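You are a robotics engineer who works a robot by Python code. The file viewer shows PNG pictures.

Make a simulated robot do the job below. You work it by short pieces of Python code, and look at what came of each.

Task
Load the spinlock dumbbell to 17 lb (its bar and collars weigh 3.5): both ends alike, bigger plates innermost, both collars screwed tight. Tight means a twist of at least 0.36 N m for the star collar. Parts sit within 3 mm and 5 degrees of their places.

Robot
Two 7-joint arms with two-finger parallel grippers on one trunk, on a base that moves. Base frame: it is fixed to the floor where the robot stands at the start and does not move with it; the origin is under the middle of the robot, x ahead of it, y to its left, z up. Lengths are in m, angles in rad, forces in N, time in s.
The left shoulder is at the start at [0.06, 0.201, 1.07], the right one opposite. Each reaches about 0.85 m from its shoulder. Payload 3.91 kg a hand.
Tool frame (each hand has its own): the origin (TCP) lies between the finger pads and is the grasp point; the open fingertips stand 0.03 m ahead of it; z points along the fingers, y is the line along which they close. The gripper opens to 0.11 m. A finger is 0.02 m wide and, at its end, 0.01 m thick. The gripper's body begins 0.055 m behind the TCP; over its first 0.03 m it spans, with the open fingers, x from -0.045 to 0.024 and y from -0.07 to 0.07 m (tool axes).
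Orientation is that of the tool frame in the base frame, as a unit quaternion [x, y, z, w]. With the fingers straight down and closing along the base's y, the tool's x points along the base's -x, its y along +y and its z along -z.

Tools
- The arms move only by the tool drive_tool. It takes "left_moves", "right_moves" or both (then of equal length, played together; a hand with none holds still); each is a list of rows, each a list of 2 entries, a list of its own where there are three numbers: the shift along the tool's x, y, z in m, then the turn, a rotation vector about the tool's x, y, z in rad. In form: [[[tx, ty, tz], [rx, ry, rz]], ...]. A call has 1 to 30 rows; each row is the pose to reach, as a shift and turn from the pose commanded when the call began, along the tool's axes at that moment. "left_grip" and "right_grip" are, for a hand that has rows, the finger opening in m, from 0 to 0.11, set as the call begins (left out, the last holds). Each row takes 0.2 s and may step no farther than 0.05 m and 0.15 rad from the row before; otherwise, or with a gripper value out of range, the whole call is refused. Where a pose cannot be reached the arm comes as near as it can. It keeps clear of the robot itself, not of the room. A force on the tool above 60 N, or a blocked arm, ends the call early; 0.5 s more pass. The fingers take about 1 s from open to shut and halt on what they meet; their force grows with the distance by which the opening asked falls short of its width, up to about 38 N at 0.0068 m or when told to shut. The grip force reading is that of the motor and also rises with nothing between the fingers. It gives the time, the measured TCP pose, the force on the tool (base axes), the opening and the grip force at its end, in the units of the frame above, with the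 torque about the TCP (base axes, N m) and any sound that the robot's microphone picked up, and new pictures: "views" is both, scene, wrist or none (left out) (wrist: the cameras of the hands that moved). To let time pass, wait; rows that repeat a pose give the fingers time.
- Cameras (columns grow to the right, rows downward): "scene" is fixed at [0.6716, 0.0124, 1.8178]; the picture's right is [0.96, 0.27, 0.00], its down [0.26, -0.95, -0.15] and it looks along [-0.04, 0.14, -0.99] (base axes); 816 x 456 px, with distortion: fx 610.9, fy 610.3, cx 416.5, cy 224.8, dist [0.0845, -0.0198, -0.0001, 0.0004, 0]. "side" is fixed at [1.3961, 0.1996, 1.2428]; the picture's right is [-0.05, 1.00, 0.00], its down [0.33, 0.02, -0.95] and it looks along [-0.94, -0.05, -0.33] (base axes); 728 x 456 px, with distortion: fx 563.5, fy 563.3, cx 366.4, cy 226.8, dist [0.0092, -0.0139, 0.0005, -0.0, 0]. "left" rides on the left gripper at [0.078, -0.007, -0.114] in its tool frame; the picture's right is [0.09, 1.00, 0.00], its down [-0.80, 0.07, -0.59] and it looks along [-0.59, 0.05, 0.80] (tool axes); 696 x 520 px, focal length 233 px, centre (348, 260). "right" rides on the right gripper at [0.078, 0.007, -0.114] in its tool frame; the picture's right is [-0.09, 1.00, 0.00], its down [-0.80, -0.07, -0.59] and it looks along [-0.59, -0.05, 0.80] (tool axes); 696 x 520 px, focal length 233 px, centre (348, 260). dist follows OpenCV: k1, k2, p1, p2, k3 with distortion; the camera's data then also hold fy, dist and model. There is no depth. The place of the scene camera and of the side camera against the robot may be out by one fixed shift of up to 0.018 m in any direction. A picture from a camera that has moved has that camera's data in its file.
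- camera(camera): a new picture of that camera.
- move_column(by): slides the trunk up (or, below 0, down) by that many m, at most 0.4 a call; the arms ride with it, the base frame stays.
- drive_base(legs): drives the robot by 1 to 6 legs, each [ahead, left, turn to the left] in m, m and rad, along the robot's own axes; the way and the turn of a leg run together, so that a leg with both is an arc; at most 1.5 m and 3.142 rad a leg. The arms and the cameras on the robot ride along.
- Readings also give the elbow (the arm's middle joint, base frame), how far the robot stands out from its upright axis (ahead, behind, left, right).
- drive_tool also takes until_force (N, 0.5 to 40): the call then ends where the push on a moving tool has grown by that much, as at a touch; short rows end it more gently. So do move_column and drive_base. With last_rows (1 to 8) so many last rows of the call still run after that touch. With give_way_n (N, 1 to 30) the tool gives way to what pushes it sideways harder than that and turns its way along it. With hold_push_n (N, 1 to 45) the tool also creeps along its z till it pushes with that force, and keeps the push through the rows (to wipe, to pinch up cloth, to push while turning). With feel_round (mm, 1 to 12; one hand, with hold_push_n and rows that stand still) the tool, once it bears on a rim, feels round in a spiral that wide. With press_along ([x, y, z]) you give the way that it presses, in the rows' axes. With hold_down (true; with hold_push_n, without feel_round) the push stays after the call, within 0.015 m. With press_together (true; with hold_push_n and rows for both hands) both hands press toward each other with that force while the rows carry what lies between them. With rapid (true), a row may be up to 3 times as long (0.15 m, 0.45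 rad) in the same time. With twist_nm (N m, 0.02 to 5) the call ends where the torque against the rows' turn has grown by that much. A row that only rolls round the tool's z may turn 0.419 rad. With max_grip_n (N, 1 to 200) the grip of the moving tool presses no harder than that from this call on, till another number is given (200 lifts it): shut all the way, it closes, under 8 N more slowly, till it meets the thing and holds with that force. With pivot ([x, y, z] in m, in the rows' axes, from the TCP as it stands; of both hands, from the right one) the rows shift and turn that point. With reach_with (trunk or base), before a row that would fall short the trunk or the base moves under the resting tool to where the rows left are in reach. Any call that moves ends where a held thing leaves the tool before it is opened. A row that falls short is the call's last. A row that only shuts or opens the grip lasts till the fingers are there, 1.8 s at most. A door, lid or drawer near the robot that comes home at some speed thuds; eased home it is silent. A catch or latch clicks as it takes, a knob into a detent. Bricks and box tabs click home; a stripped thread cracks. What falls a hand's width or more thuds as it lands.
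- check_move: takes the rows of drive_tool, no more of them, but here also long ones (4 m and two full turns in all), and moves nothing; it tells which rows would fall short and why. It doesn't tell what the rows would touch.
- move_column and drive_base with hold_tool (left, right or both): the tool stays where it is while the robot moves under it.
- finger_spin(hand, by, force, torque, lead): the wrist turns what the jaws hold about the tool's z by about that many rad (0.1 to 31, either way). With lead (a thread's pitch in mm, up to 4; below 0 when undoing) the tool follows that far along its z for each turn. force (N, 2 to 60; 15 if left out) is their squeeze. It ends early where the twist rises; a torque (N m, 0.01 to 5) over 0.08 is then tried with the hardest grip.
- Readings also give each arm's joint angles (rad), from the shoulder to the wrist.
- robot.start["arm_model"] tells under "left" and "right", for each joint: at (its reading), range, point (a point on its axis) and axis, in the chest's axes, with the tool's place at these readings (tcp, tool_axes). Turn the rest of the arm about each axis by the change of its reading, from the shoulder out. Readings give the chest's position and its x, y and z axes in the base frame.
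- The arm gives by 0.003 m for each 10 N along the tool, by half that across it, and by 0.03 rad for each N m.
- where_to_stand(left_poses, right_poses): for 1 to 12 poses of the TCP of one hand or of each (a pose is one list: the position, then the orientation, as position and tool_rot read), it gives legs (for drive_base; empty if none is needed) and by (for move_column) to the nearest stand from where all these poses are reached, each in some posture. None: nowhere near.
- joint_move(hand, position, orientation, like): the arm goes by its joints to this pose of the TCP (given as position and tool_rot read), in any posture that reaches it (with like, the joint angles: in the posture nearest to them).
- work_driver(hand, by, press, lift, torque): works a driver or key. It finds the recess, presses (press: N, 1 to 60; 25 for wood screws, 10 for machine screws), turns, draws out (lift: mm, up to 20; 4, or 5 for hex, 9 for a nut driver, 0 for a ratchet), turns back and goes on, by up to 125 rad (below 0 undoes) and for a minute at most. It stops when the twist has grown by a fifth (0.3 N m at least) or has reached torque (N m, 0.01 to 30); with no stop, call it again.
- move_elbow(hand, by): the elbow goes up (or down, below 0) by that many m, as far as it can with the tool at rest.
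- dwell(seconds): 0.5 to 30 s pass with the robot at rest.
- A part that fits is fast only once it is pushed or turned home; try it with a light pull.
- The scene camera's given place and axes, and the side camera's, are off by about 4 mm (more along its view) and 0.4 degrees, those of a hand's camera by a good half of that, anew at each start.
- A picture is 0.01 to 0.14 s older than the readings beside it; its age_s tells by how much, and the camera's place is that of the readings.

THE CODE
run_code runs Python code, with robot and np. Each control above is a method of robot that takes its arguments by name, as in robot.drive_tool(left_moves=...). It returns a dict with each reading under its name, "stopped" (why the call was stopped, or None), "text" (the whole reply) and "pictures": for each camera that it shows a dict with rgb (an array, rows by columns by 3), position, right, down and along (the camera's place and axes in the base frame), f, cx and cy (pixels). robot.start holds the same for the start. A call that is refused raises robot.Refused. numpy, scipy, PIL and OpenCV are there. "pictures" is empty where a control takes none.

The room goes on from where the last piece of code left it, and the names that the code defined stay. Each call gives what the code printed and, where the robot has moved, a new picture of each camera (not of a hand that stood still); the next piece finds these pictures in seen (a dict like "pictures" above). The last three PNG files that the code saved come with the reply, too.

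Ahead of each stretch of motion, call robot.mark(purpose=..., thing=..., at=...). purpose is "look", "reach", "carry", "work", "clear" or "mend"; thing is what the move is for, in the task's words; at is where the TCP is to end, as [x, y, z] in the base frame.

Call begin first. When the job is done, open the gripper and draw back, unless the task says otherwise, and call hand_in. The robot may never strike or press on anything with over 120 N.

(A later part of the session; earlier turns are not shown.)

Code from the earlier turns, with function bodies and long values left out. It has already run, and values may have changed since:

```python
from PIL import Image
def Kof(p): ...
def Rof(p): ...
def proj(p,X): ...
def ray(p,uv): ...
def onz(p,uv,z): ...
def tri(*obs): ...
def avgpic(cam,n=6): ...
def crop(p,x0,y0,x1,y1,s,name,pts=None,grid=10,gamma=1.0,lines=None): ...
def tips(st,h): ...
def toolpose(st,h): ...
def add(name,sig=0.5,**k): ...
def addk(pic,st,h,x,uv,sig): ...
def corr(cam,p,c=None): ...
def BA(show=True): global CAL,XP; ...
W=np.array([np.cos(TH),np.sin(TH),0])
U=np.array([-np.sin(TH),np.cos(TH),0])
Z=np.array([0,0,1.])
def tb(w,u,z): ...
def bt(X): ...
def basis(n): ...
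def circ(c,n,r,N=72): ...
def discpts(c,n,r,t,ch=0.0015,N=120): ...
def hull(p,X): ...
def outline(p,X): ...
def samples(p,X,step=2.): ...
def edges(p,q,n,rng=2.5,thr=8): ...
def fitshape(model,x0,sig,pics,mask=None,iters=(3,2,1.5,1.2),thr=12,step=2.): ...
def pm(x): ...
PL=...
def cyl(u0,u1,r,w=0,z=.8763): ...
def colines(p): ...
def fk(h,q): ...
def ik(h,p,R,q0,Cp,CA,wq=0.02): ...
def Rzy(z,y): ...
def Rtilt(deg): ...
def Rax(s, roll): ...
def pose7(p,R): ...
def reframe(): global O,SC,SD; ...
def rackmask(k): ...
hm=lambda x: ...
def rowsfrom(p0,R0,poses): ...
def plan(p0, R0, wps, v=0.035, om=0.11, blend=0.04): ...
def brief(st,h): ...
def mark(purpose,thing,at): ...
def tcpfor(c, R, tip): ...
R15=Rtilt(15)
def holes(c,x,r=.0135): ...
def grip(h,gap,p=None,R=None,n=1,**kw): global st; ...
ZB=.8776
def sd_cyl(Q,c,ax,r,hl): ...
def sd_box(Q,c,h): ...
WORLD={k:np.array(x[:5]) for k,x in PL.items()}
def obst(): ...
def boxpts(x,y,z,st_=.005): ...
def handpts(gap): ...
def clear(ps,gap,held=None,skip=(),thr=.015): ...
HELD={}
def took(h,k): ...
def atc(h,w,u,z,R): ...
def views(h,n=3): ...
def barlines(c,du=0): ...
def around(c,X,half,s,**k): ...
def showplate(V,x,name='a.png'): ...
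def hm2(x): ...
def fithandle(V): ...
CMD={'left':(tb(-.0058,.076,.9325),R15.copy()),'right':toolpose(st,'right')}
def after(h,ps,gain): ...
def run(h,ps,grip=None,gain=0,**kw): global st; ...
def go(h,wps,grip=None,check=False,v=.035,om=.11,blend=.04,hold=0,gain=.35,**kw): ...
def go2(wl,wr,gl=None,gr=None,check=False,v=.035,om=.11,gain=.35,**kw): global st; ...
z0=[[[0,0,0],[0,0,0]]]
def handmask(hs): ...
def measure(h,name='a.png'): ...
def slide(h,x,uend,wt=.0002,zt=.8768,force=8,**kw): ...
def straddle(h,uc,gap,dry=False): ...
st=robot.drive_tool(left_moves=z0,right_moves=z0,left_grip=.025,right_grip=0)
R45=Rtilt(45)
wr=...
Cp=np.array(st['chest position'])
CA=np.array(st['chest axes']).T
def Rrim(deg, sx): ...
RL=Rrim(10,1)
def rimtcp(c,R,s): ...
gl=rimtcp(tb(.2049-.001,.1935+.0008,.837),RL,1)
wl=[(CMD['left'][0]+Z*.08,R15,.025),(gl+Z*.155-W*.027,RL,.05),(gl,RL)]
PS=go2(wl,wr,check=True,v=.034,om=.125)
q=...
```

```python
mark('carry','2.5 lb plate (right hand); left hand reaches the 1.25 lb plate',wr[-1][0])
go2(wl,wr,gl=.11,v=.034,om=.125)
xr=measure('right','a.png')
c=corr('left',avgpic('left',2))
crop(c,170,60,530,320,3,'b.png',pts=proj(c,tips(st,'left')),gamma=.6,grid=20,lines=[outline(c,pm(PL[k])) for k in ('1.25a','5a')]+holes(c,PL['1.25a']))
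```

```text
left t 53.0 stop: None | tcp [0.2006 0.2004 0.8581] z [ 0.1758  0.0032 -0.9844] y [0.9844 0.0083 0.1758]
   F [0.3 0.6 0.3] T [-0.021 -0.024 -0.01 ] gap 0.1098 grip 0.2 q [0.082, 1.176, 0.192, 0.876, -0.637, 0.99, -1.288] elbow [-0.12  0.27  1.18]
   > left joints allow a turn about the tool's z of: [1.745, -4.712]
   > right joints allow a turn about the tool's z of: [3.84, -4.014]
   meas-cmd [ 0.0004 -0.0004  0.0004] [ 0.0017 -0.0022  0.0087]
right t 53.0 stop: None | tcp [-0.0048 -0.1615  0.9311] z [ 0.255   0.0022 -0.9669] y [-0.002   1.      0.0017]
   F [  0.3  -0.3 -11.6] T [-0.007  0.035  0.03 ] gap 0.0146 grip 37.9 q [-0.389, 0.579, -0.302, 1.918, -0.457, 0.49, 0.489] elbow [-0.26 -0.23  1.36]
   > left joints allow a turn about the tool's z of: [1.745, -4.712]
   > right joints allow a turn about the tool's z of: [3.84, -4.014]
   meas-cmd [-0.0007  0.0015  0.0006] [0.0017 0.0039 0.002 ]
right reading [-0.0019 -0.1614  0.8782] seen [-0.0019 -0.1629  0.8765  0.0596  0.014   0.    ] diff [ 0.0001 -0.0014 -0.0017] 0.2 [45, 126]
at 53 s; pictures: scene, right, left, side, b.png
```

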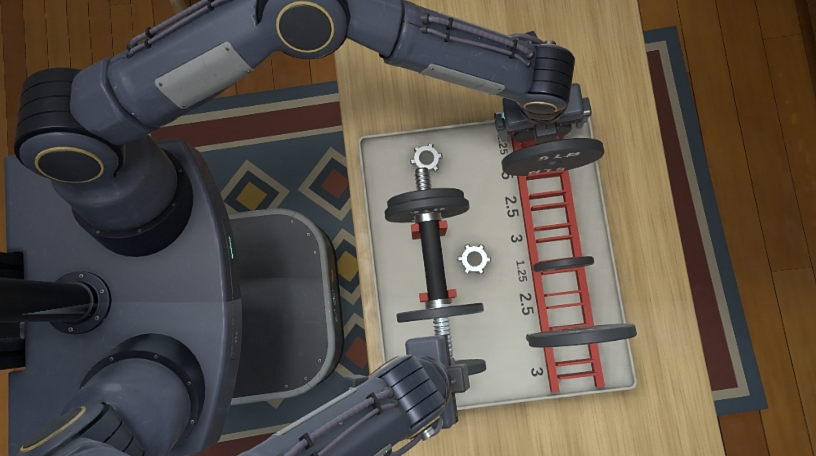

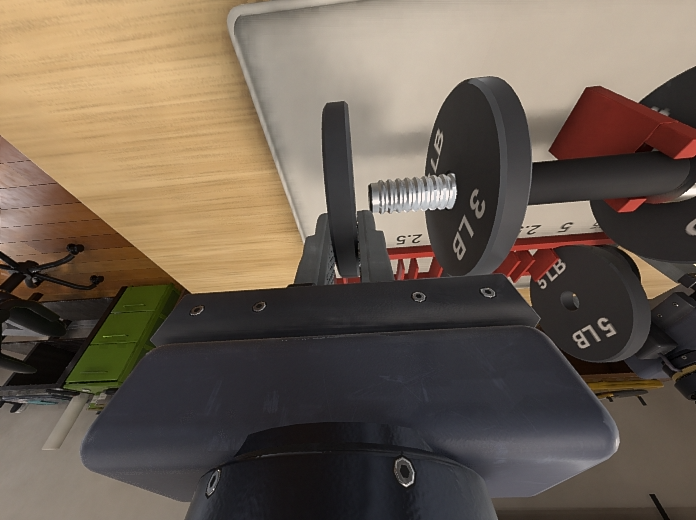

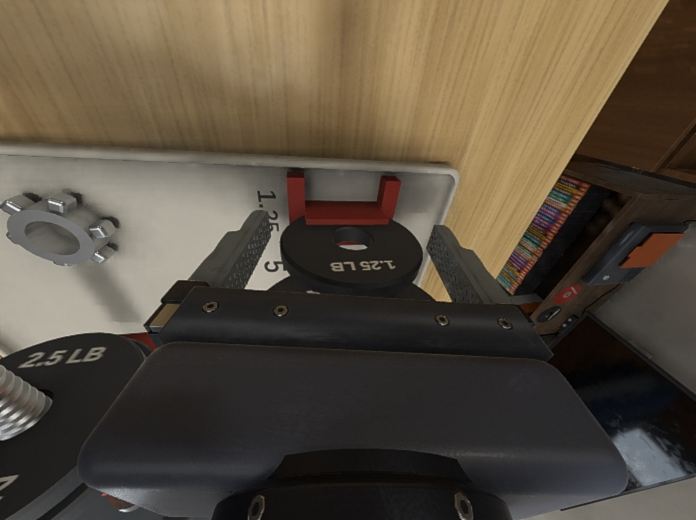

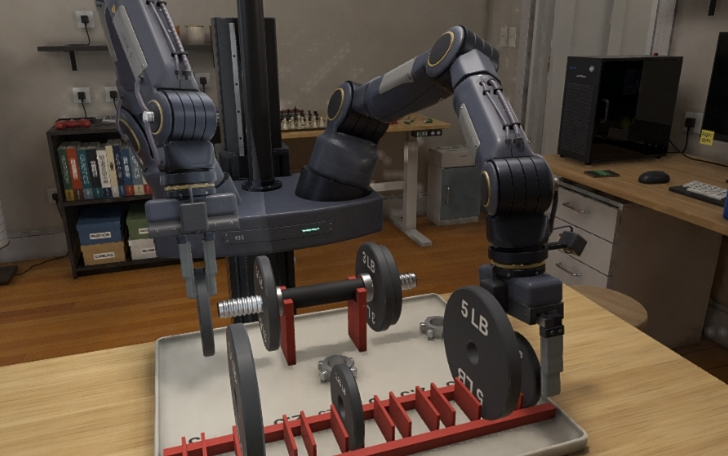

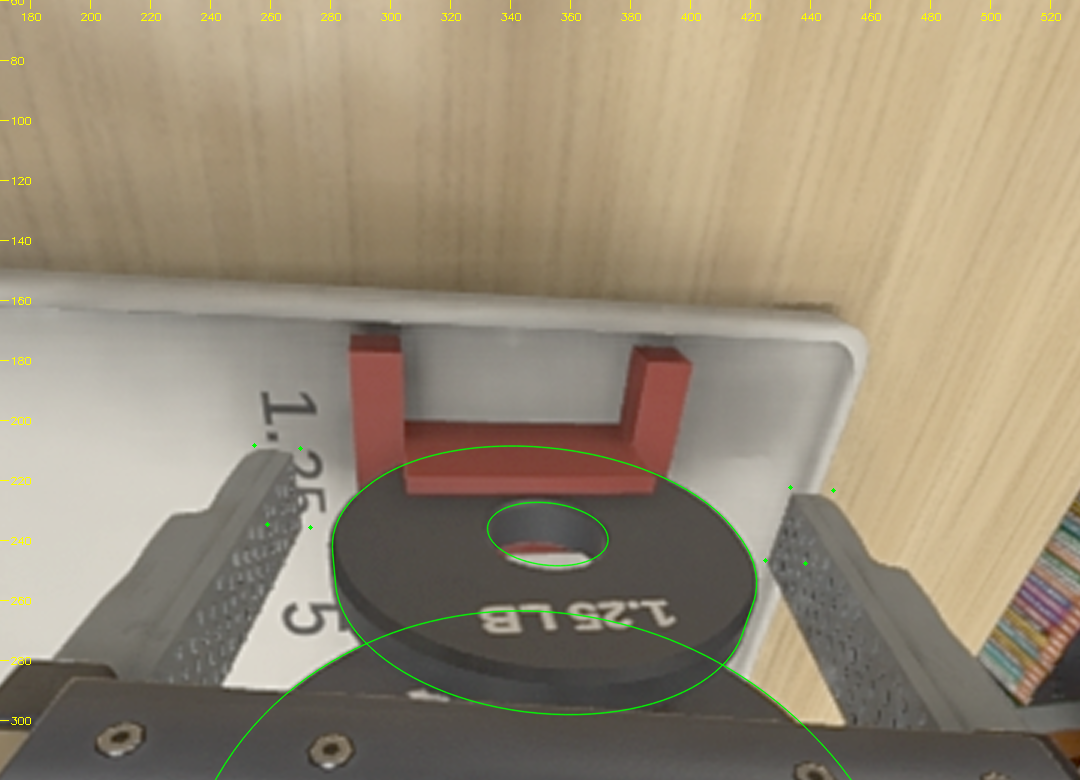

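View /workdir/runs/start0/a.png

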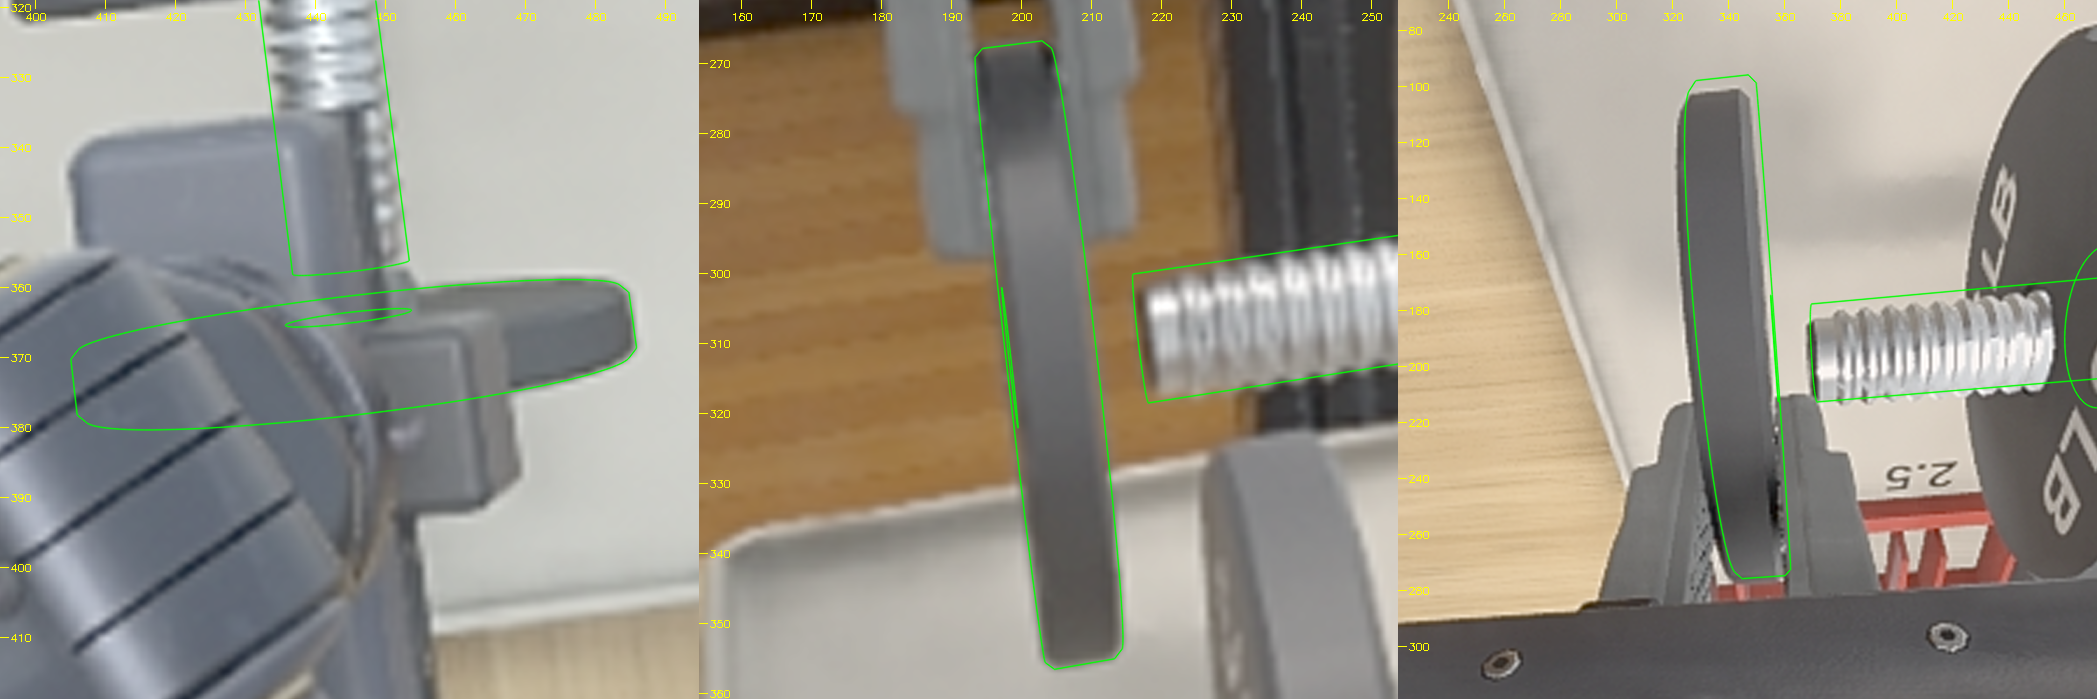

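```python
slide('right',xr,.1135,wt=.0003)
```

```text
right t 56.1 stop: None | tcp [-0.0028 -0.1138  0.9307] z [ 0.2547 -0.     -0.967 ] y [0.0002 1.     0.    ]
   F [-0.6  0.4 -9.7] T [-0.029  0.034  0.02 ] gap 0.0146 grip 38.3 q [-0.506, 0.644, -0.307, 1.88, -0.45, 0.513, 0.602] elbow [-0.25 -0.2   1.36]
   > right joints allow a turn about the tool's z of: [3.665, -4.189]
   meas-cmd [-0.0006 -0.0007 -0.0003] [-0.0006  0.0029 -0.0009]
plate [ 0.     -0.1138  0.8778]
at 56 s; pictures: scene, right, side
```

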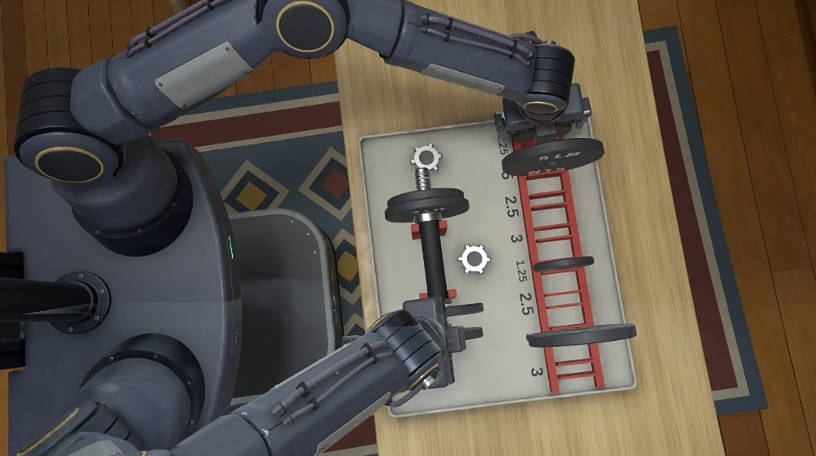

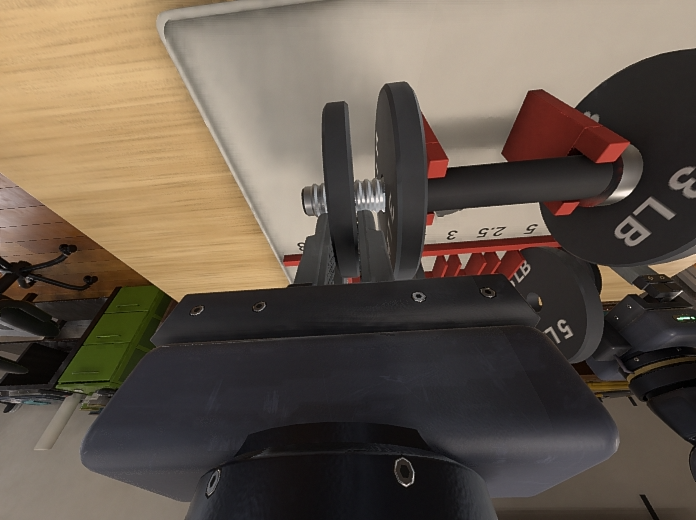

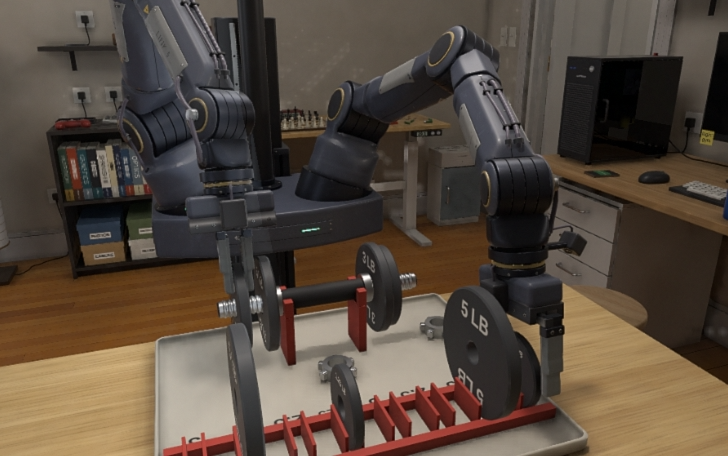

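```python
mark('clear','2.5 lb plate',toolpose(st,'right')[0])
grip('right',.0215)
WORLD['2.5b']=np.array([0,-.1148,ZB-.001,.0596,.014])
p,R=CMD['right']
mark('reach','plates on the bar',p+Z*.053)
go('right',[(p+Z*.053,R15)],v=.02,gain=.2)
assert not st['stopped']
straddle('right',.0850,.088)
assert not st['stopped'] and np.linalg.norm(st['right_wrist_force'])<3
mark('work','2.5 lb plate',toolpose(st,'right')[0])
pl=(CMD['left'][0]+W*.001,RL)
st=robot.drive_tool(left_moves=rowsfrom(*CMD['left'],[pl]*5),right_moves=z0*5,left_grip=0,right_grip=.025);CMD['left']=pl;brief(st,'left');brief(st,'right')
```

```text
right t 57.5 stop: None | tcp [-0.0023 -0.1136  0.9303] z [ 0.2591  0.0012 -0.9658] y [-0.0003  1.      0.0011]
   F [-1.1  0.3 -0.3] T [ 0.032 -0.002  0.02 ] gap 0.0214 grip 0.0 q [-0.506, 0.648, -0.309, 1.878, -0.45, 0.51, 0.604] elbow [-0.25 -0.2   1.36]
   > left_mean force: [-0.04, -0.07, -0.01]
   > right_mean force: [-0.01, -0.4, -2.27]
   > right joints allow a turn about the tool's z of: [3.665, -4.189]
right t 59.1 stop: None | tcp [-0.0019 -0.1149  0.9846] z [ 0.2609  0.0011 -0.9654] y [-0.0022  1.      0.0005]
   F [-0.5  0.5  0.1] T [-0.046  0.019  0.02 ] gap 0.0214 grip 0.0 q [-0.531, 0.532, -0.283, 1.836, -0.426, 0.672, 0.565] elbow [-0.28 -0.22  1.37]
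   > right joints allow a turn about the tool's z of: [3.665, -4.014]
   meas-cmd [ 0.0003 -0.0018  0.0006] [ 0.0005 -0.0022  0.0022]
clearances {('finger', '2.5b'): (0.0072, 7.0), ('finger', 'bar'): (0.0098, 7.0)}
right t 61.8 stop: None | tcp [-0.0048 -0.0868  0.9341] z [ 0.2628  0.0007 -0.9648] y [-0.0022  1.      0.0001]
   F [-0.1 -0.3  0.3] T [ 0.011 -0.026  0.01 ] gap 0.0885 grip 0.0 q [-0.572, 0.675, -0.307, 1.859, -0.45, 0.529, 0.672] elbow [-0.25 -0.18  1.36]
   > right joints allow a turn about the tool's z of: [3.665, -4.189]
   meas-cmd [-0.0001 -0.0018  0.001 ] [ 0.0001 -0.0041  0.0022]
left t 63.1 stop: None | tcp [0.2012 0.2    0.857 ] z [ 0.1751  0.0071 -0.9845] y [0.9846 0.0018 0.1751]
   F [0.  2.9 0.1] T [ 0.063 -0.004  0.   ] gap 0.0937 grip 37.6 q [0.082, 1.185, 0.194, 0.862, -0.637, 0.997, -1.299] elbow [-0.12  0.27  1.18]
   > left_mean force: [-0.65, 0.71, 0.22]
   > right_mean force: [0.56, -1.61, -0.13]
   > left joints allow a turn about the tool's z of: [1.745, -4.712]
   > right joints allow a turn about the tool's z of: [3.665, -4.189]
right t 63.1 stop: None | tcp [-0.005  -0.087   0.9336] z [ 0.2587 -0.0005 -0.966 ] y [-0.002   1.     -0.0011]
   F [-0.6 -2.8  0.9] T [-0.02  0.03  0.04] gap 0.029 grip 14.9 q [-0.569, 0.677, -0.304, 1.857, -0.449, 0.534, 0.67] elbow [-0.25 -0.19  1.36]
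   > left_mean force: [-0.65, 0.71, 0.22]
   > right_mean force: [0.56, -1.61, -0.13]
   > left joints allow a turn about the tool's z of: [1.745, -4.712]
   > right joints allow a turn about the tool's z of: [3.665, -4.189]
at 63 s; pictures: scene, right, left, side
```

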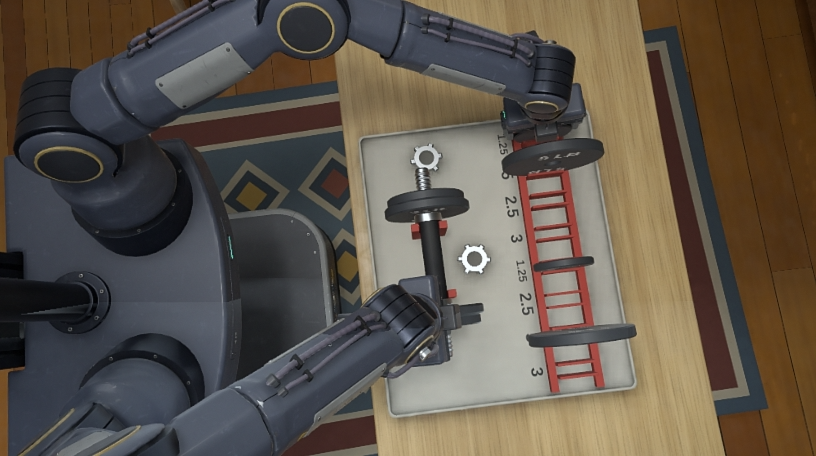

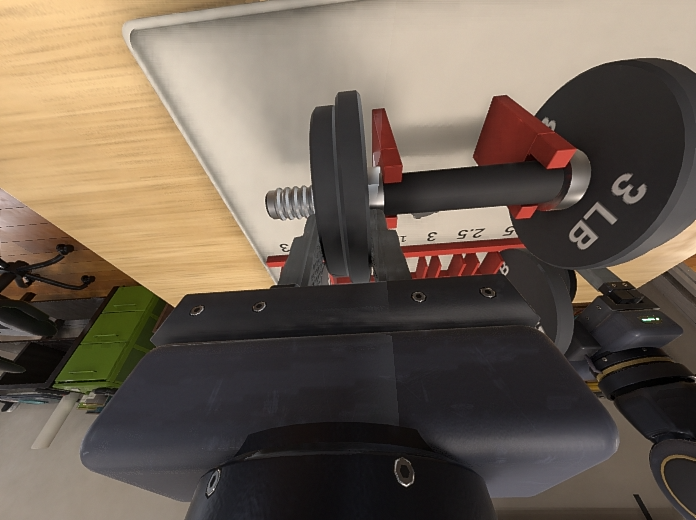

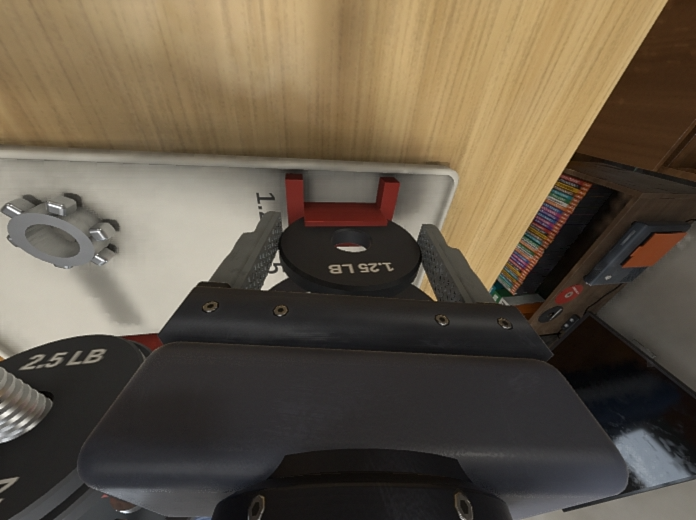

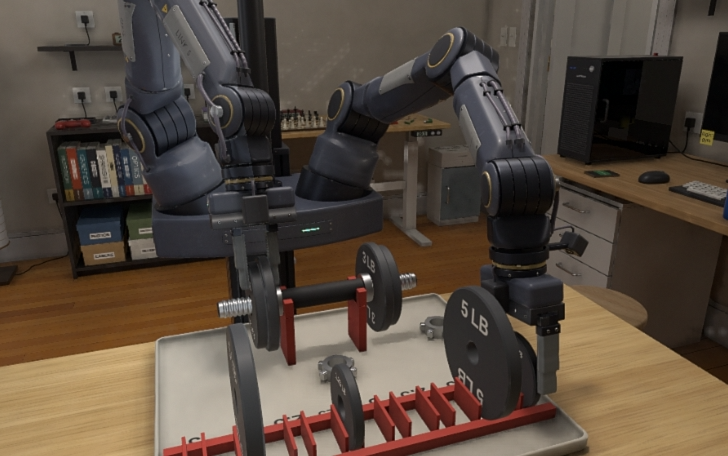

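```python
mark('clear','2.5 lb plate',toolpose(st,'right')[0])
grip('right',.041)
WORLD['2.5b']=np.array([0,-.0938,ZB-.001,.0596,.0144])
def tookrim(h,k):
    p,R=toolpose(st,h);x=WORLD.pop(k);c=R.T@(tb(*x[:3])-p);print('in hand',c);c[1]=0;n=np.array([1.,0,0])
    HELD[h]=dict(k=k,c=c,r=.047,t=x[4],pts=np.vstack([discpts(c,n,.047,x[4],N=48)]+[circ(c+n*s*x[4]/2,n,r,36) for s in(-1,1) for r in np.arange(.0145,x[3],.01)]))
tookrim('left','1.25a')
gr=rimtcp(tb(.2049-.0005,-.0266+.0005,.837),RL,-1)
wr=[(CMD['right'][0]+Z*.08,R15,.025),(gr+Z*.145-W*.025,RL,.05),(gr,RL)]
wl=[(atc('left',.205,.1945,.90,RL),RL,.025),(atc('left',.05,.20,.915,RL),RL,.05),(atc('left',0,.162,ZB,RL),RL)]
PS=go2(wl,wr,check=True,v=.034,om=.125)
clear(PS['right'][:4],.041);clear(PS['right'],.11);clear(PS['left'],.094,HELD['left']['pts'])
print([round(float(np.linalg.norm(a[0]-b[0])),2) for a,b in zip(PS['left'],PS['right'])])
print(np.array([bt(p+R@HELD['left']['c']) for p,R in PS['left'][:9]]))
```

```text
right t 63.9 stop: None | tcp [-0.004  -0.0841  0.9321] z [ 0.2568  0.0001 -0.9665] y [-0.004   1.     -0.0009]
   F [-0.5 -0.3  0.3] T [0.001 0.054 0.02 ] gap 0.0411 grip 0.1 q [-0.571, 0.679, -0.304, 1.855, -0.447, 0.534, 0.67] elbow [-0.25 -0.19  1.36]
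   > left_mean force: [-1.03, 1.28, 0.09]
   > right_mean force: [0.38, -1.19, 0.49]
   > right joints allow a turn about the tool's z of: [3.665, -4.189]
in hand [-0.0066  0.0002  0.0202]
21 every row is in reach
clearances {('finger', '3b'): (0.0076, 0.0), ('finger', '2.5b'): (0.0048, 0.0)}
clearances {('finger', '1.25b'): (0.008, 19.0), ('finger', 'rack'): (0.0112, 20.0)}
clearances {('finger', 'rack'): (0.0027, 0.5), ('body', '5a'): (0.01, 0.0), ('held', 'table'): (0.008, 0.0), ('held', 'rack'): (-0.0219, 1.0), ('held', 'bar'): (0.0105, 20.0)}
[0.36, 0.37, 0.37, 0.36, 0.34, 0.32, 0.31, 0.29, 0.28, 0.27, 0.27, 0.27, 0.27, 0.27, 0.27, 0.27, 0.28, 0.28, 0.28, 0.29, 0.29]
[[0.2049 0.1941 0.8429]
 [0.2049 0.1941 0.8528]
 [0.2049 0.1943 0.8678]
 [0.2043 0.1944 0.8826]
 [0.1975 0.1947 0.8956]
 [0.1842 0.1952 0.9018]
 [0.1694 0.1958 0.9034]
 [0.1545 0.1963 0.9049]
 [0.1397 0.1968 0.9063]]
at 64 s; pictures: scene, right, side
```

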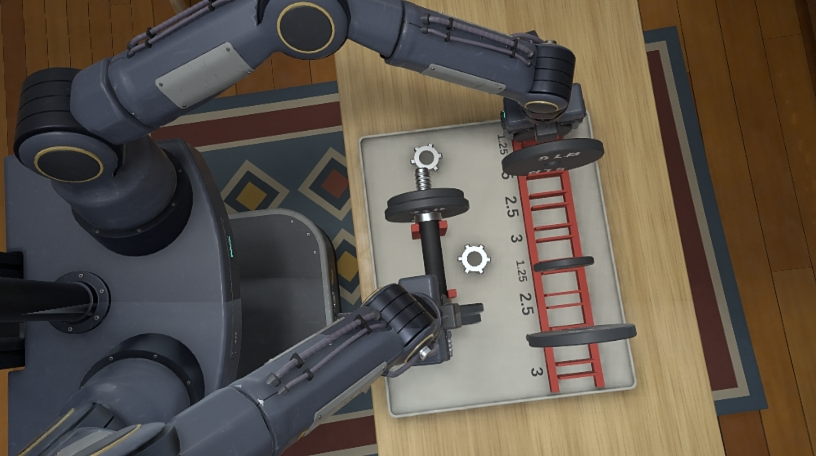

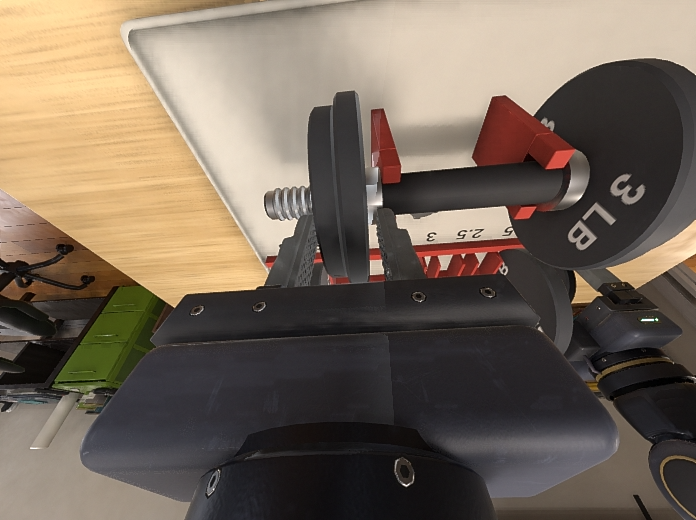

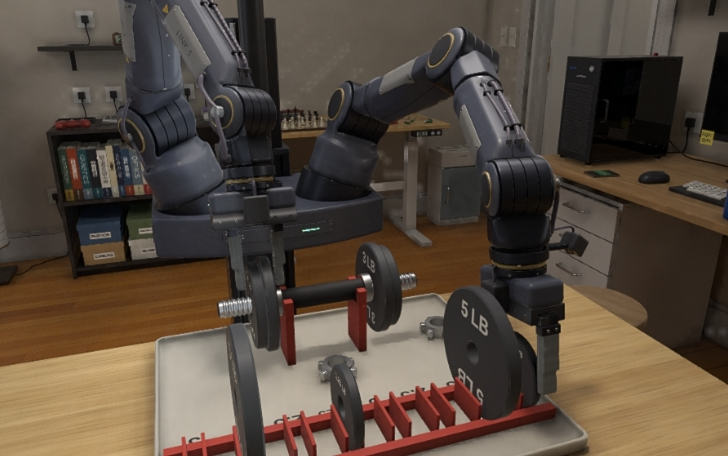

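```python
Lg=robot.camera(camera='left')['pictures']['left']
mark('carry','1.25 lb plate (left hand); right hand reaches the other',wl[-1][0])
go2(wl,wr,gr=.11,v=.034,om=.125)
xl=measure('left','a.png')
c=corr('right',avgpic('right',2))
crop(c,170,60,530,320,3,'b.png',pts=proj(c,tips(st,'right')),gamma=.6,grid=20,lines=[outline(c,pm(PL[k])) for k in ('1.25b',)]+holes(c,PL['1.25b']))
Image.open('a.png').save('c.png')
```

```text
left t 68.5 stop: None | tcp [-0.0019  0.1709  0.8962] z [ 0.1745  0.0043 -0.9846] y [0.9846 0.002  0.1745]
   F [-0.4 -0.  -6.5] T [0.002 0.032 0.   ] gap 0.0937 grip 37.8 q [-0.016, 0.658, 0.11, 1.861, -0.794, 0.628, -0.845] elbow [-0.22  0.29  1.32]
   > left joints allow a turn about the tool's z of: [2.443, -5.411]
   > right joints allow a turn about the tool's z of: [1.222, -5.061]
   meas-cmd [ 0.0016  0.0022 -0.0013] [ 0.0039 -0.0009  0.0028]
right t 68.5 stop: None | tcp [ 0.2007 -0.0332  0.8579] z [ 0.1707 -0.001  -0.9853] y [ 0.9853 -0.002   0.1707]
   F [-0.2 -0.5  0. ] T [-0.011  0.026 -0.05 ] gap 0.1097 grip 0.1 q [-0.398, 1.398, -0.466, 0.663, 0.082, 1.038, 1.829] elbow [-0.12 -0.1   1.17]
   > left joints allow a turn about the tool's z of: [2.443, -5.411]
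   > right joints allow a turn about the tool's z of: [1.222, -5.061]
   meas-cmd [-0.     -0.0006  0.0002] [-0.0007  0.003  -0.0021]
left reading [0.0016 0.1643 0.8763] seen [ 0.0016  0.163   0.8777  0.047   0.0113 -0.0081] diff [ 0.     -0.0013  0.0014] 0.17 [23, 46]
at 68 s; pictures: scene, right, left, side, b.png
```

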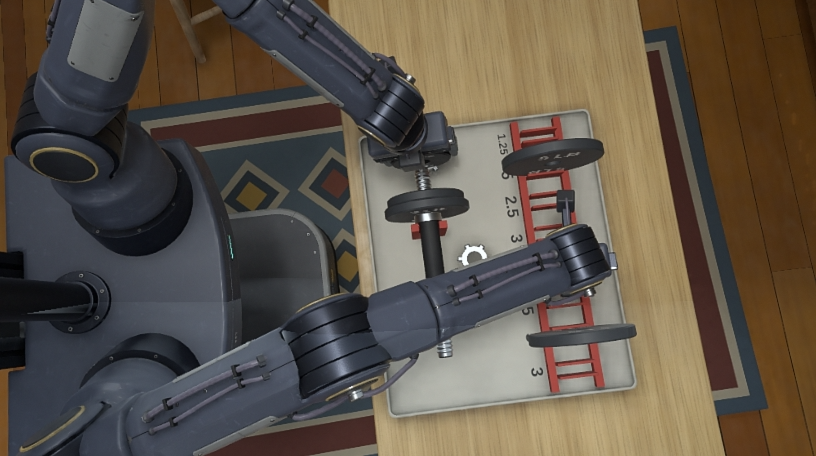

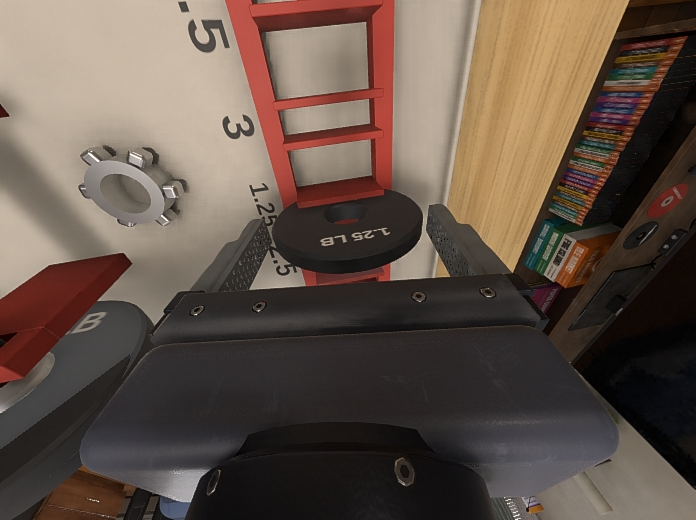

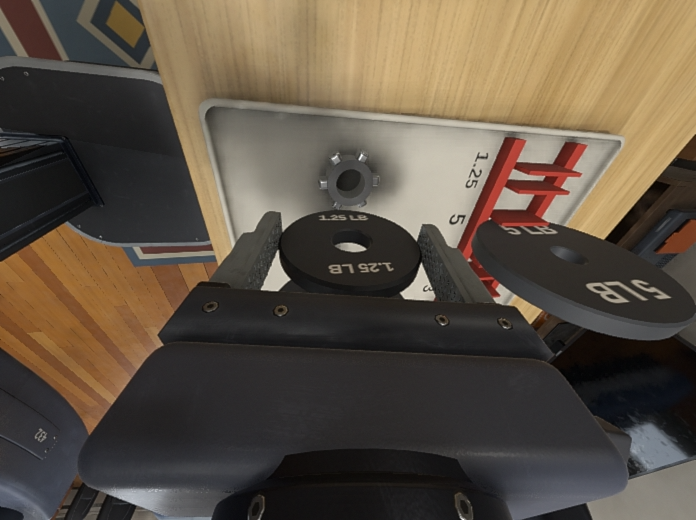

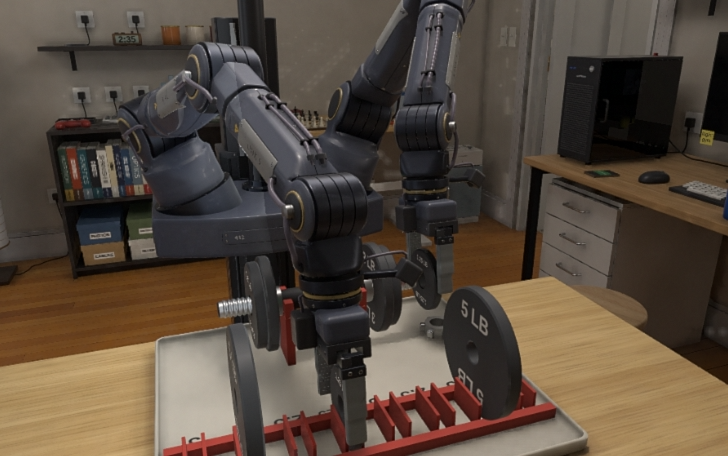

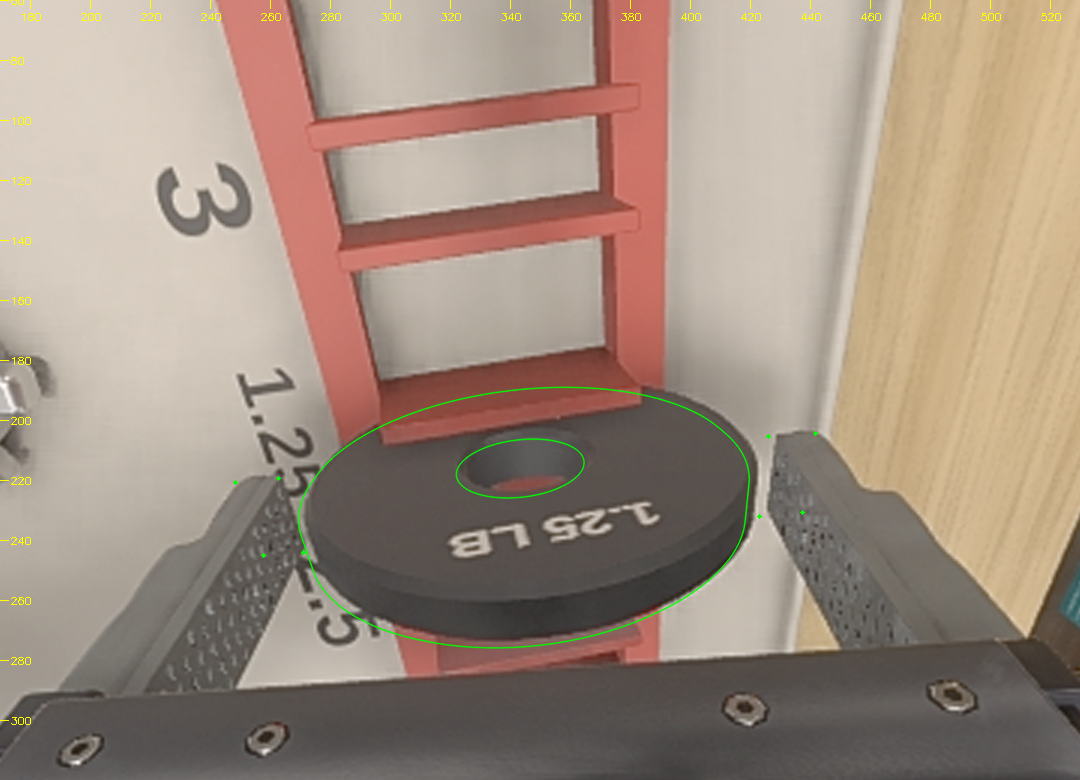

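```python
V=views('left')
p,R=toolpose(st,'left')
def boxl(c,p,R,x,y,z):
    C=np.array([[a,b,d] for a in x for b in y for d in z]);uv=proj(c,p+C@R.T)
    return [uv[[i,j]] for i in range(8) for j in range(i) if bin(i^j).count('1')==1]
a=crop(V[0],360,105,480,225,8,None,gamma=.55,lines=[outline(V[0],pm(xl))],pts=proj(V[0],tips(st,'left')))
b=crop(V[1],365,205,485,325,8,None,gamma=.55,lines=[outline(V[1],pm(xl))],pts=proj(V[1],tips(st,'left')))
Image.fromarray(np.hstack([a,b])).save('a.png')
c=V[2]
crop(c,240,130,480,310,6,'b.png',gamma=.55,lines=[outline(c,pm(xl))]+holes(c,xl)+[outline(c,pm(np.r_[WORLD[k],0])) for k in('2.5a','3a')]+[proj(c,circ(XP['col1'],Z,r)) for r in(.0128,.0205)])
```

```text
at 68 s; pictures: a.png, b.png
```

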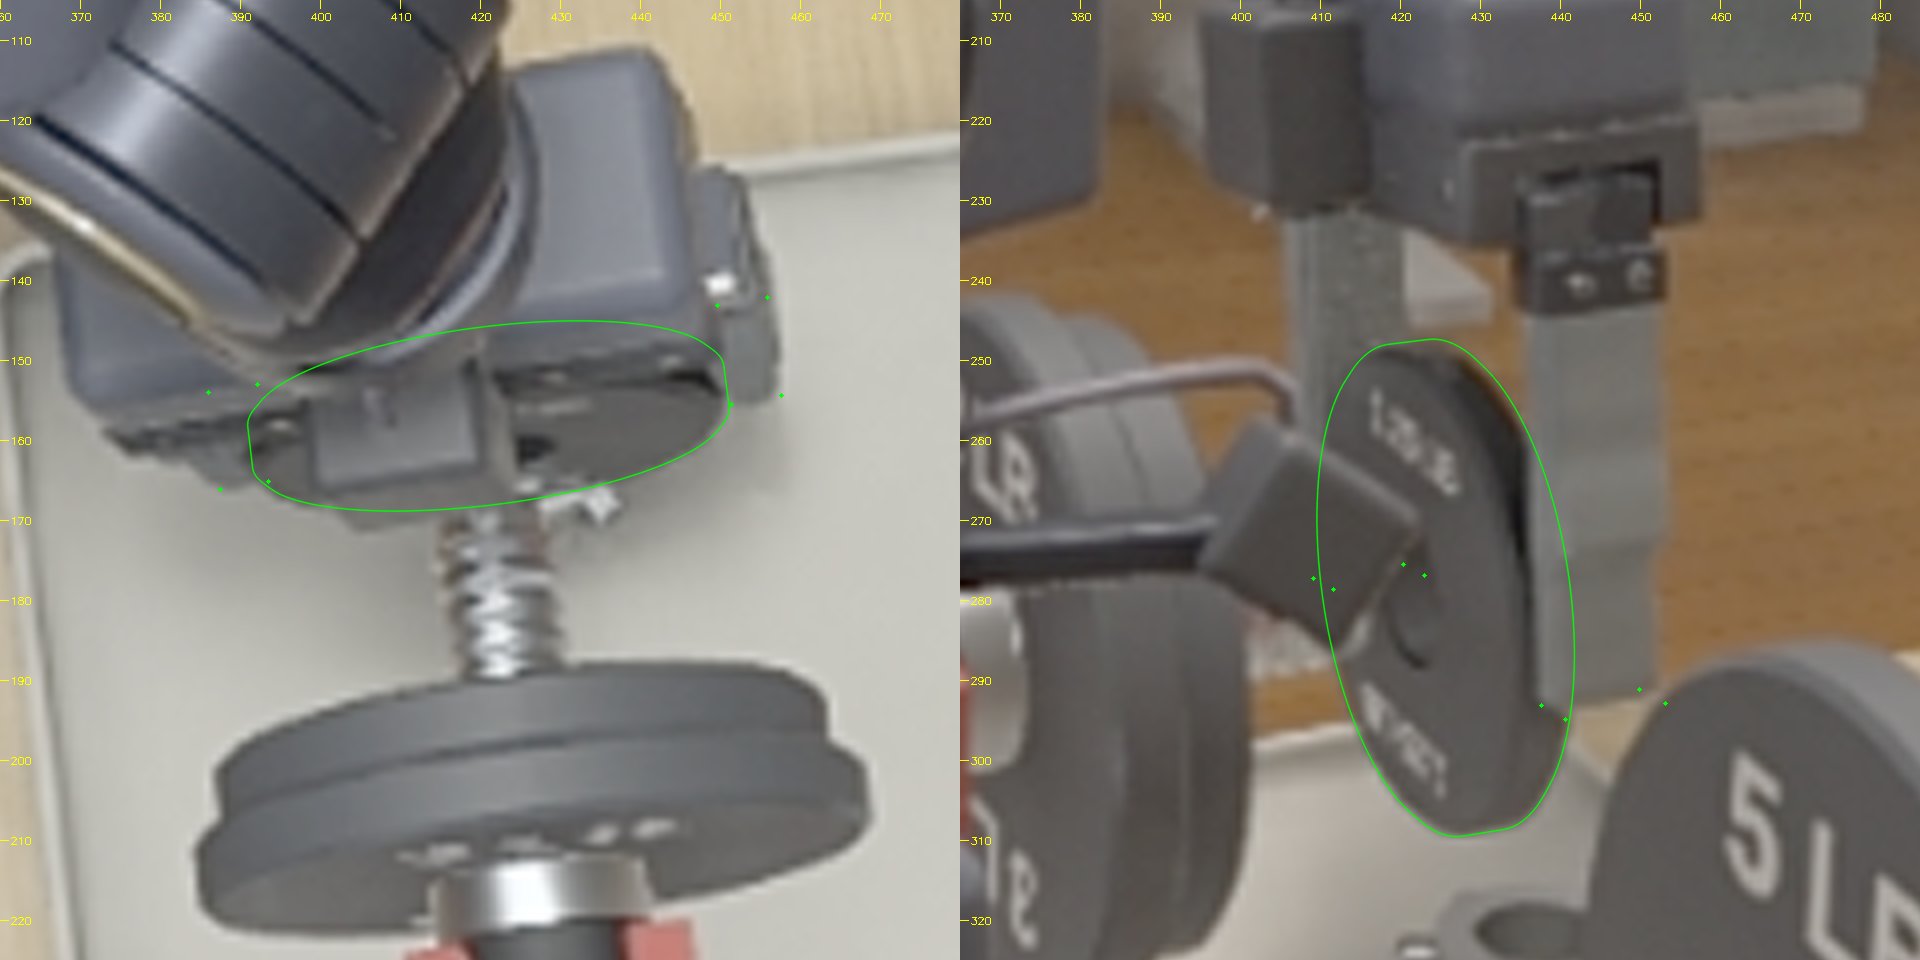

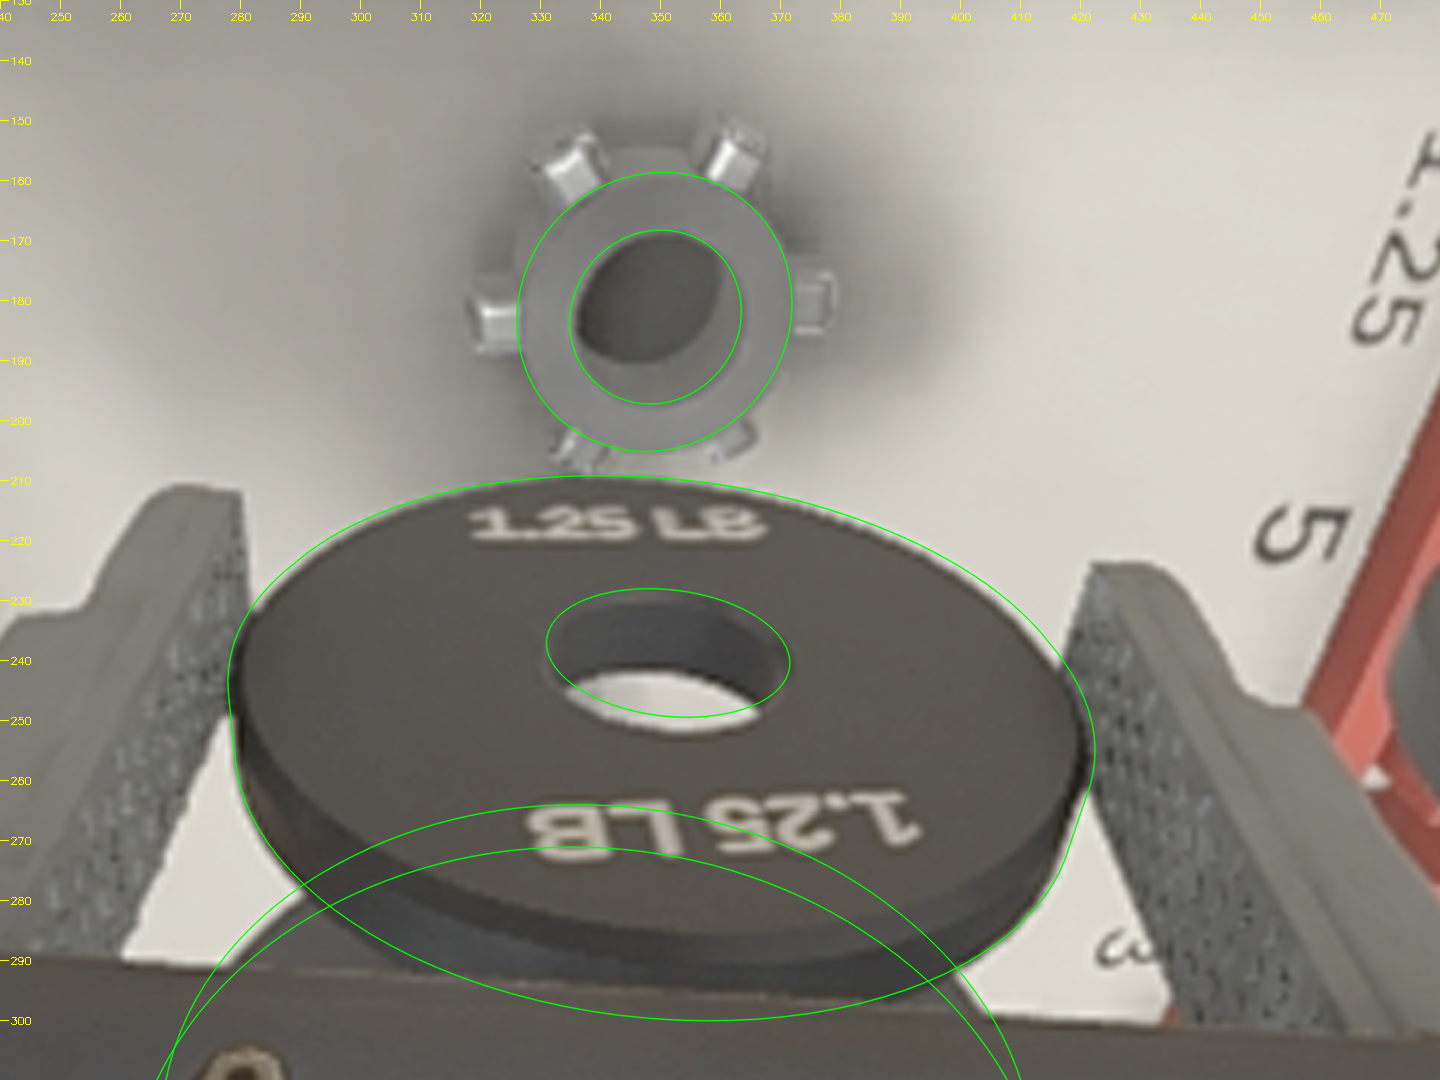

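```python
Lcol=V[2]
xl[2]=.8772
slide('left',xl,.1045,wt=.0002,force=6)
```

```text
left t 71.8 stop: stopped in row 14 (left hand): the force on the tool changed by as much as was asked; the commanded pose now lies on the row's line, as far along as the tool got | tcp [-0.0032  0.1176  0.8973] z [ 0.1762  0.0054 -0.9843] y [0.9844 0.0019 0.1762]
   F [ 2.7 -0.7 -5.5] T [ 0.009 -0.058  0.   ] gap 0.0937 grip 37.8 q [-0.147, 0.714, 0.105, 1.84, -0.803, 0.648, -0.71] elbow [-0.21  0.26  1.32]
   > left joints allow a turn about the tool's z of: [2.443, -5.236]
   > stopped in row 14 (left hand): the force on the tool changed by as much as was asked; the commanded pose now lies on the row's line, as far along as the tool got
   meas-cmd [ 0.0012 -0.      0.0007] [ 0.0037 -0.0022  0.0019]
plate [0.0004 0.1111 0.8774]
at 72 s; pictures: scene, left, side
```

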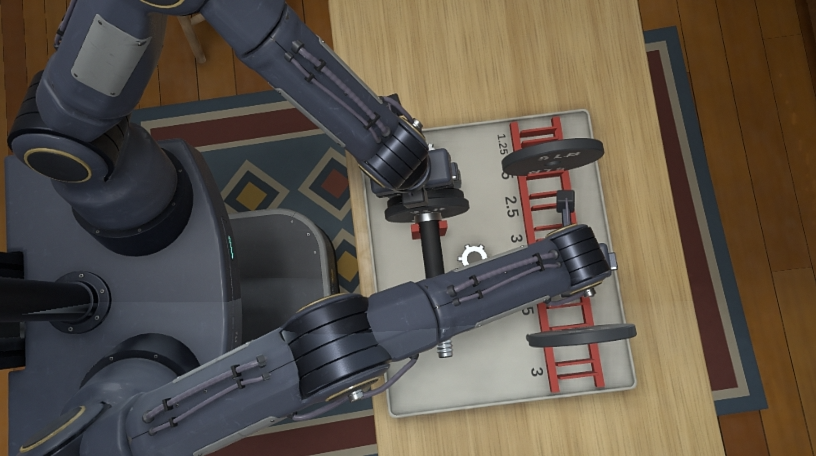

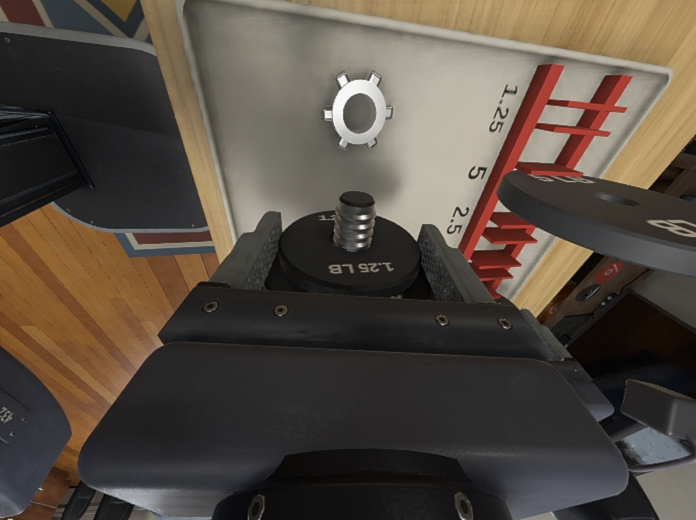

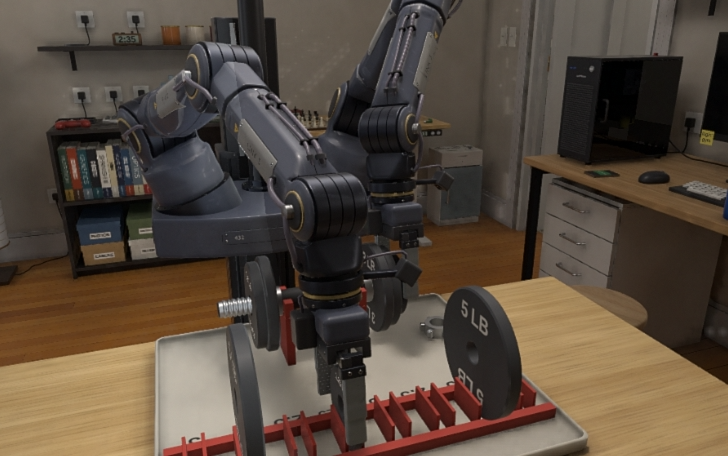

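```python
p,R=CMD['left']
go('left',[(p+W*.0005-U*.0062,R)],v=.003,gain=0)
p,R=toolpose(st,'left');print('plate',bt(p+R@HELD['left']['c']))
```

```text
left t 72.9 stop: None | tcp [-0.0028  0.1133  0.8973] z [ 0.1773  0.0038 -0.9842] y [0.9842 0.0021 0.1773]
   F [ 3.3  7.7 -1.5] T [ 0.049 -0.064 -0.07 ] gap 0.0937 grip 38.3 q [-0.157, 0.719, 0.103, 1.836, -0.806, 0.649, -0.698] elbow [-0.21  0.26  1.32]
   > left joints allow a turn about the tool's z of: [2.618, -5.236]
   meas-cmd [0.0011 0.0019 0.0007] [ 0.002  -0.0034  0.0017]
plate [0.0008 0.1068 0.8774]
at 73 s; pictures: scene, side
```

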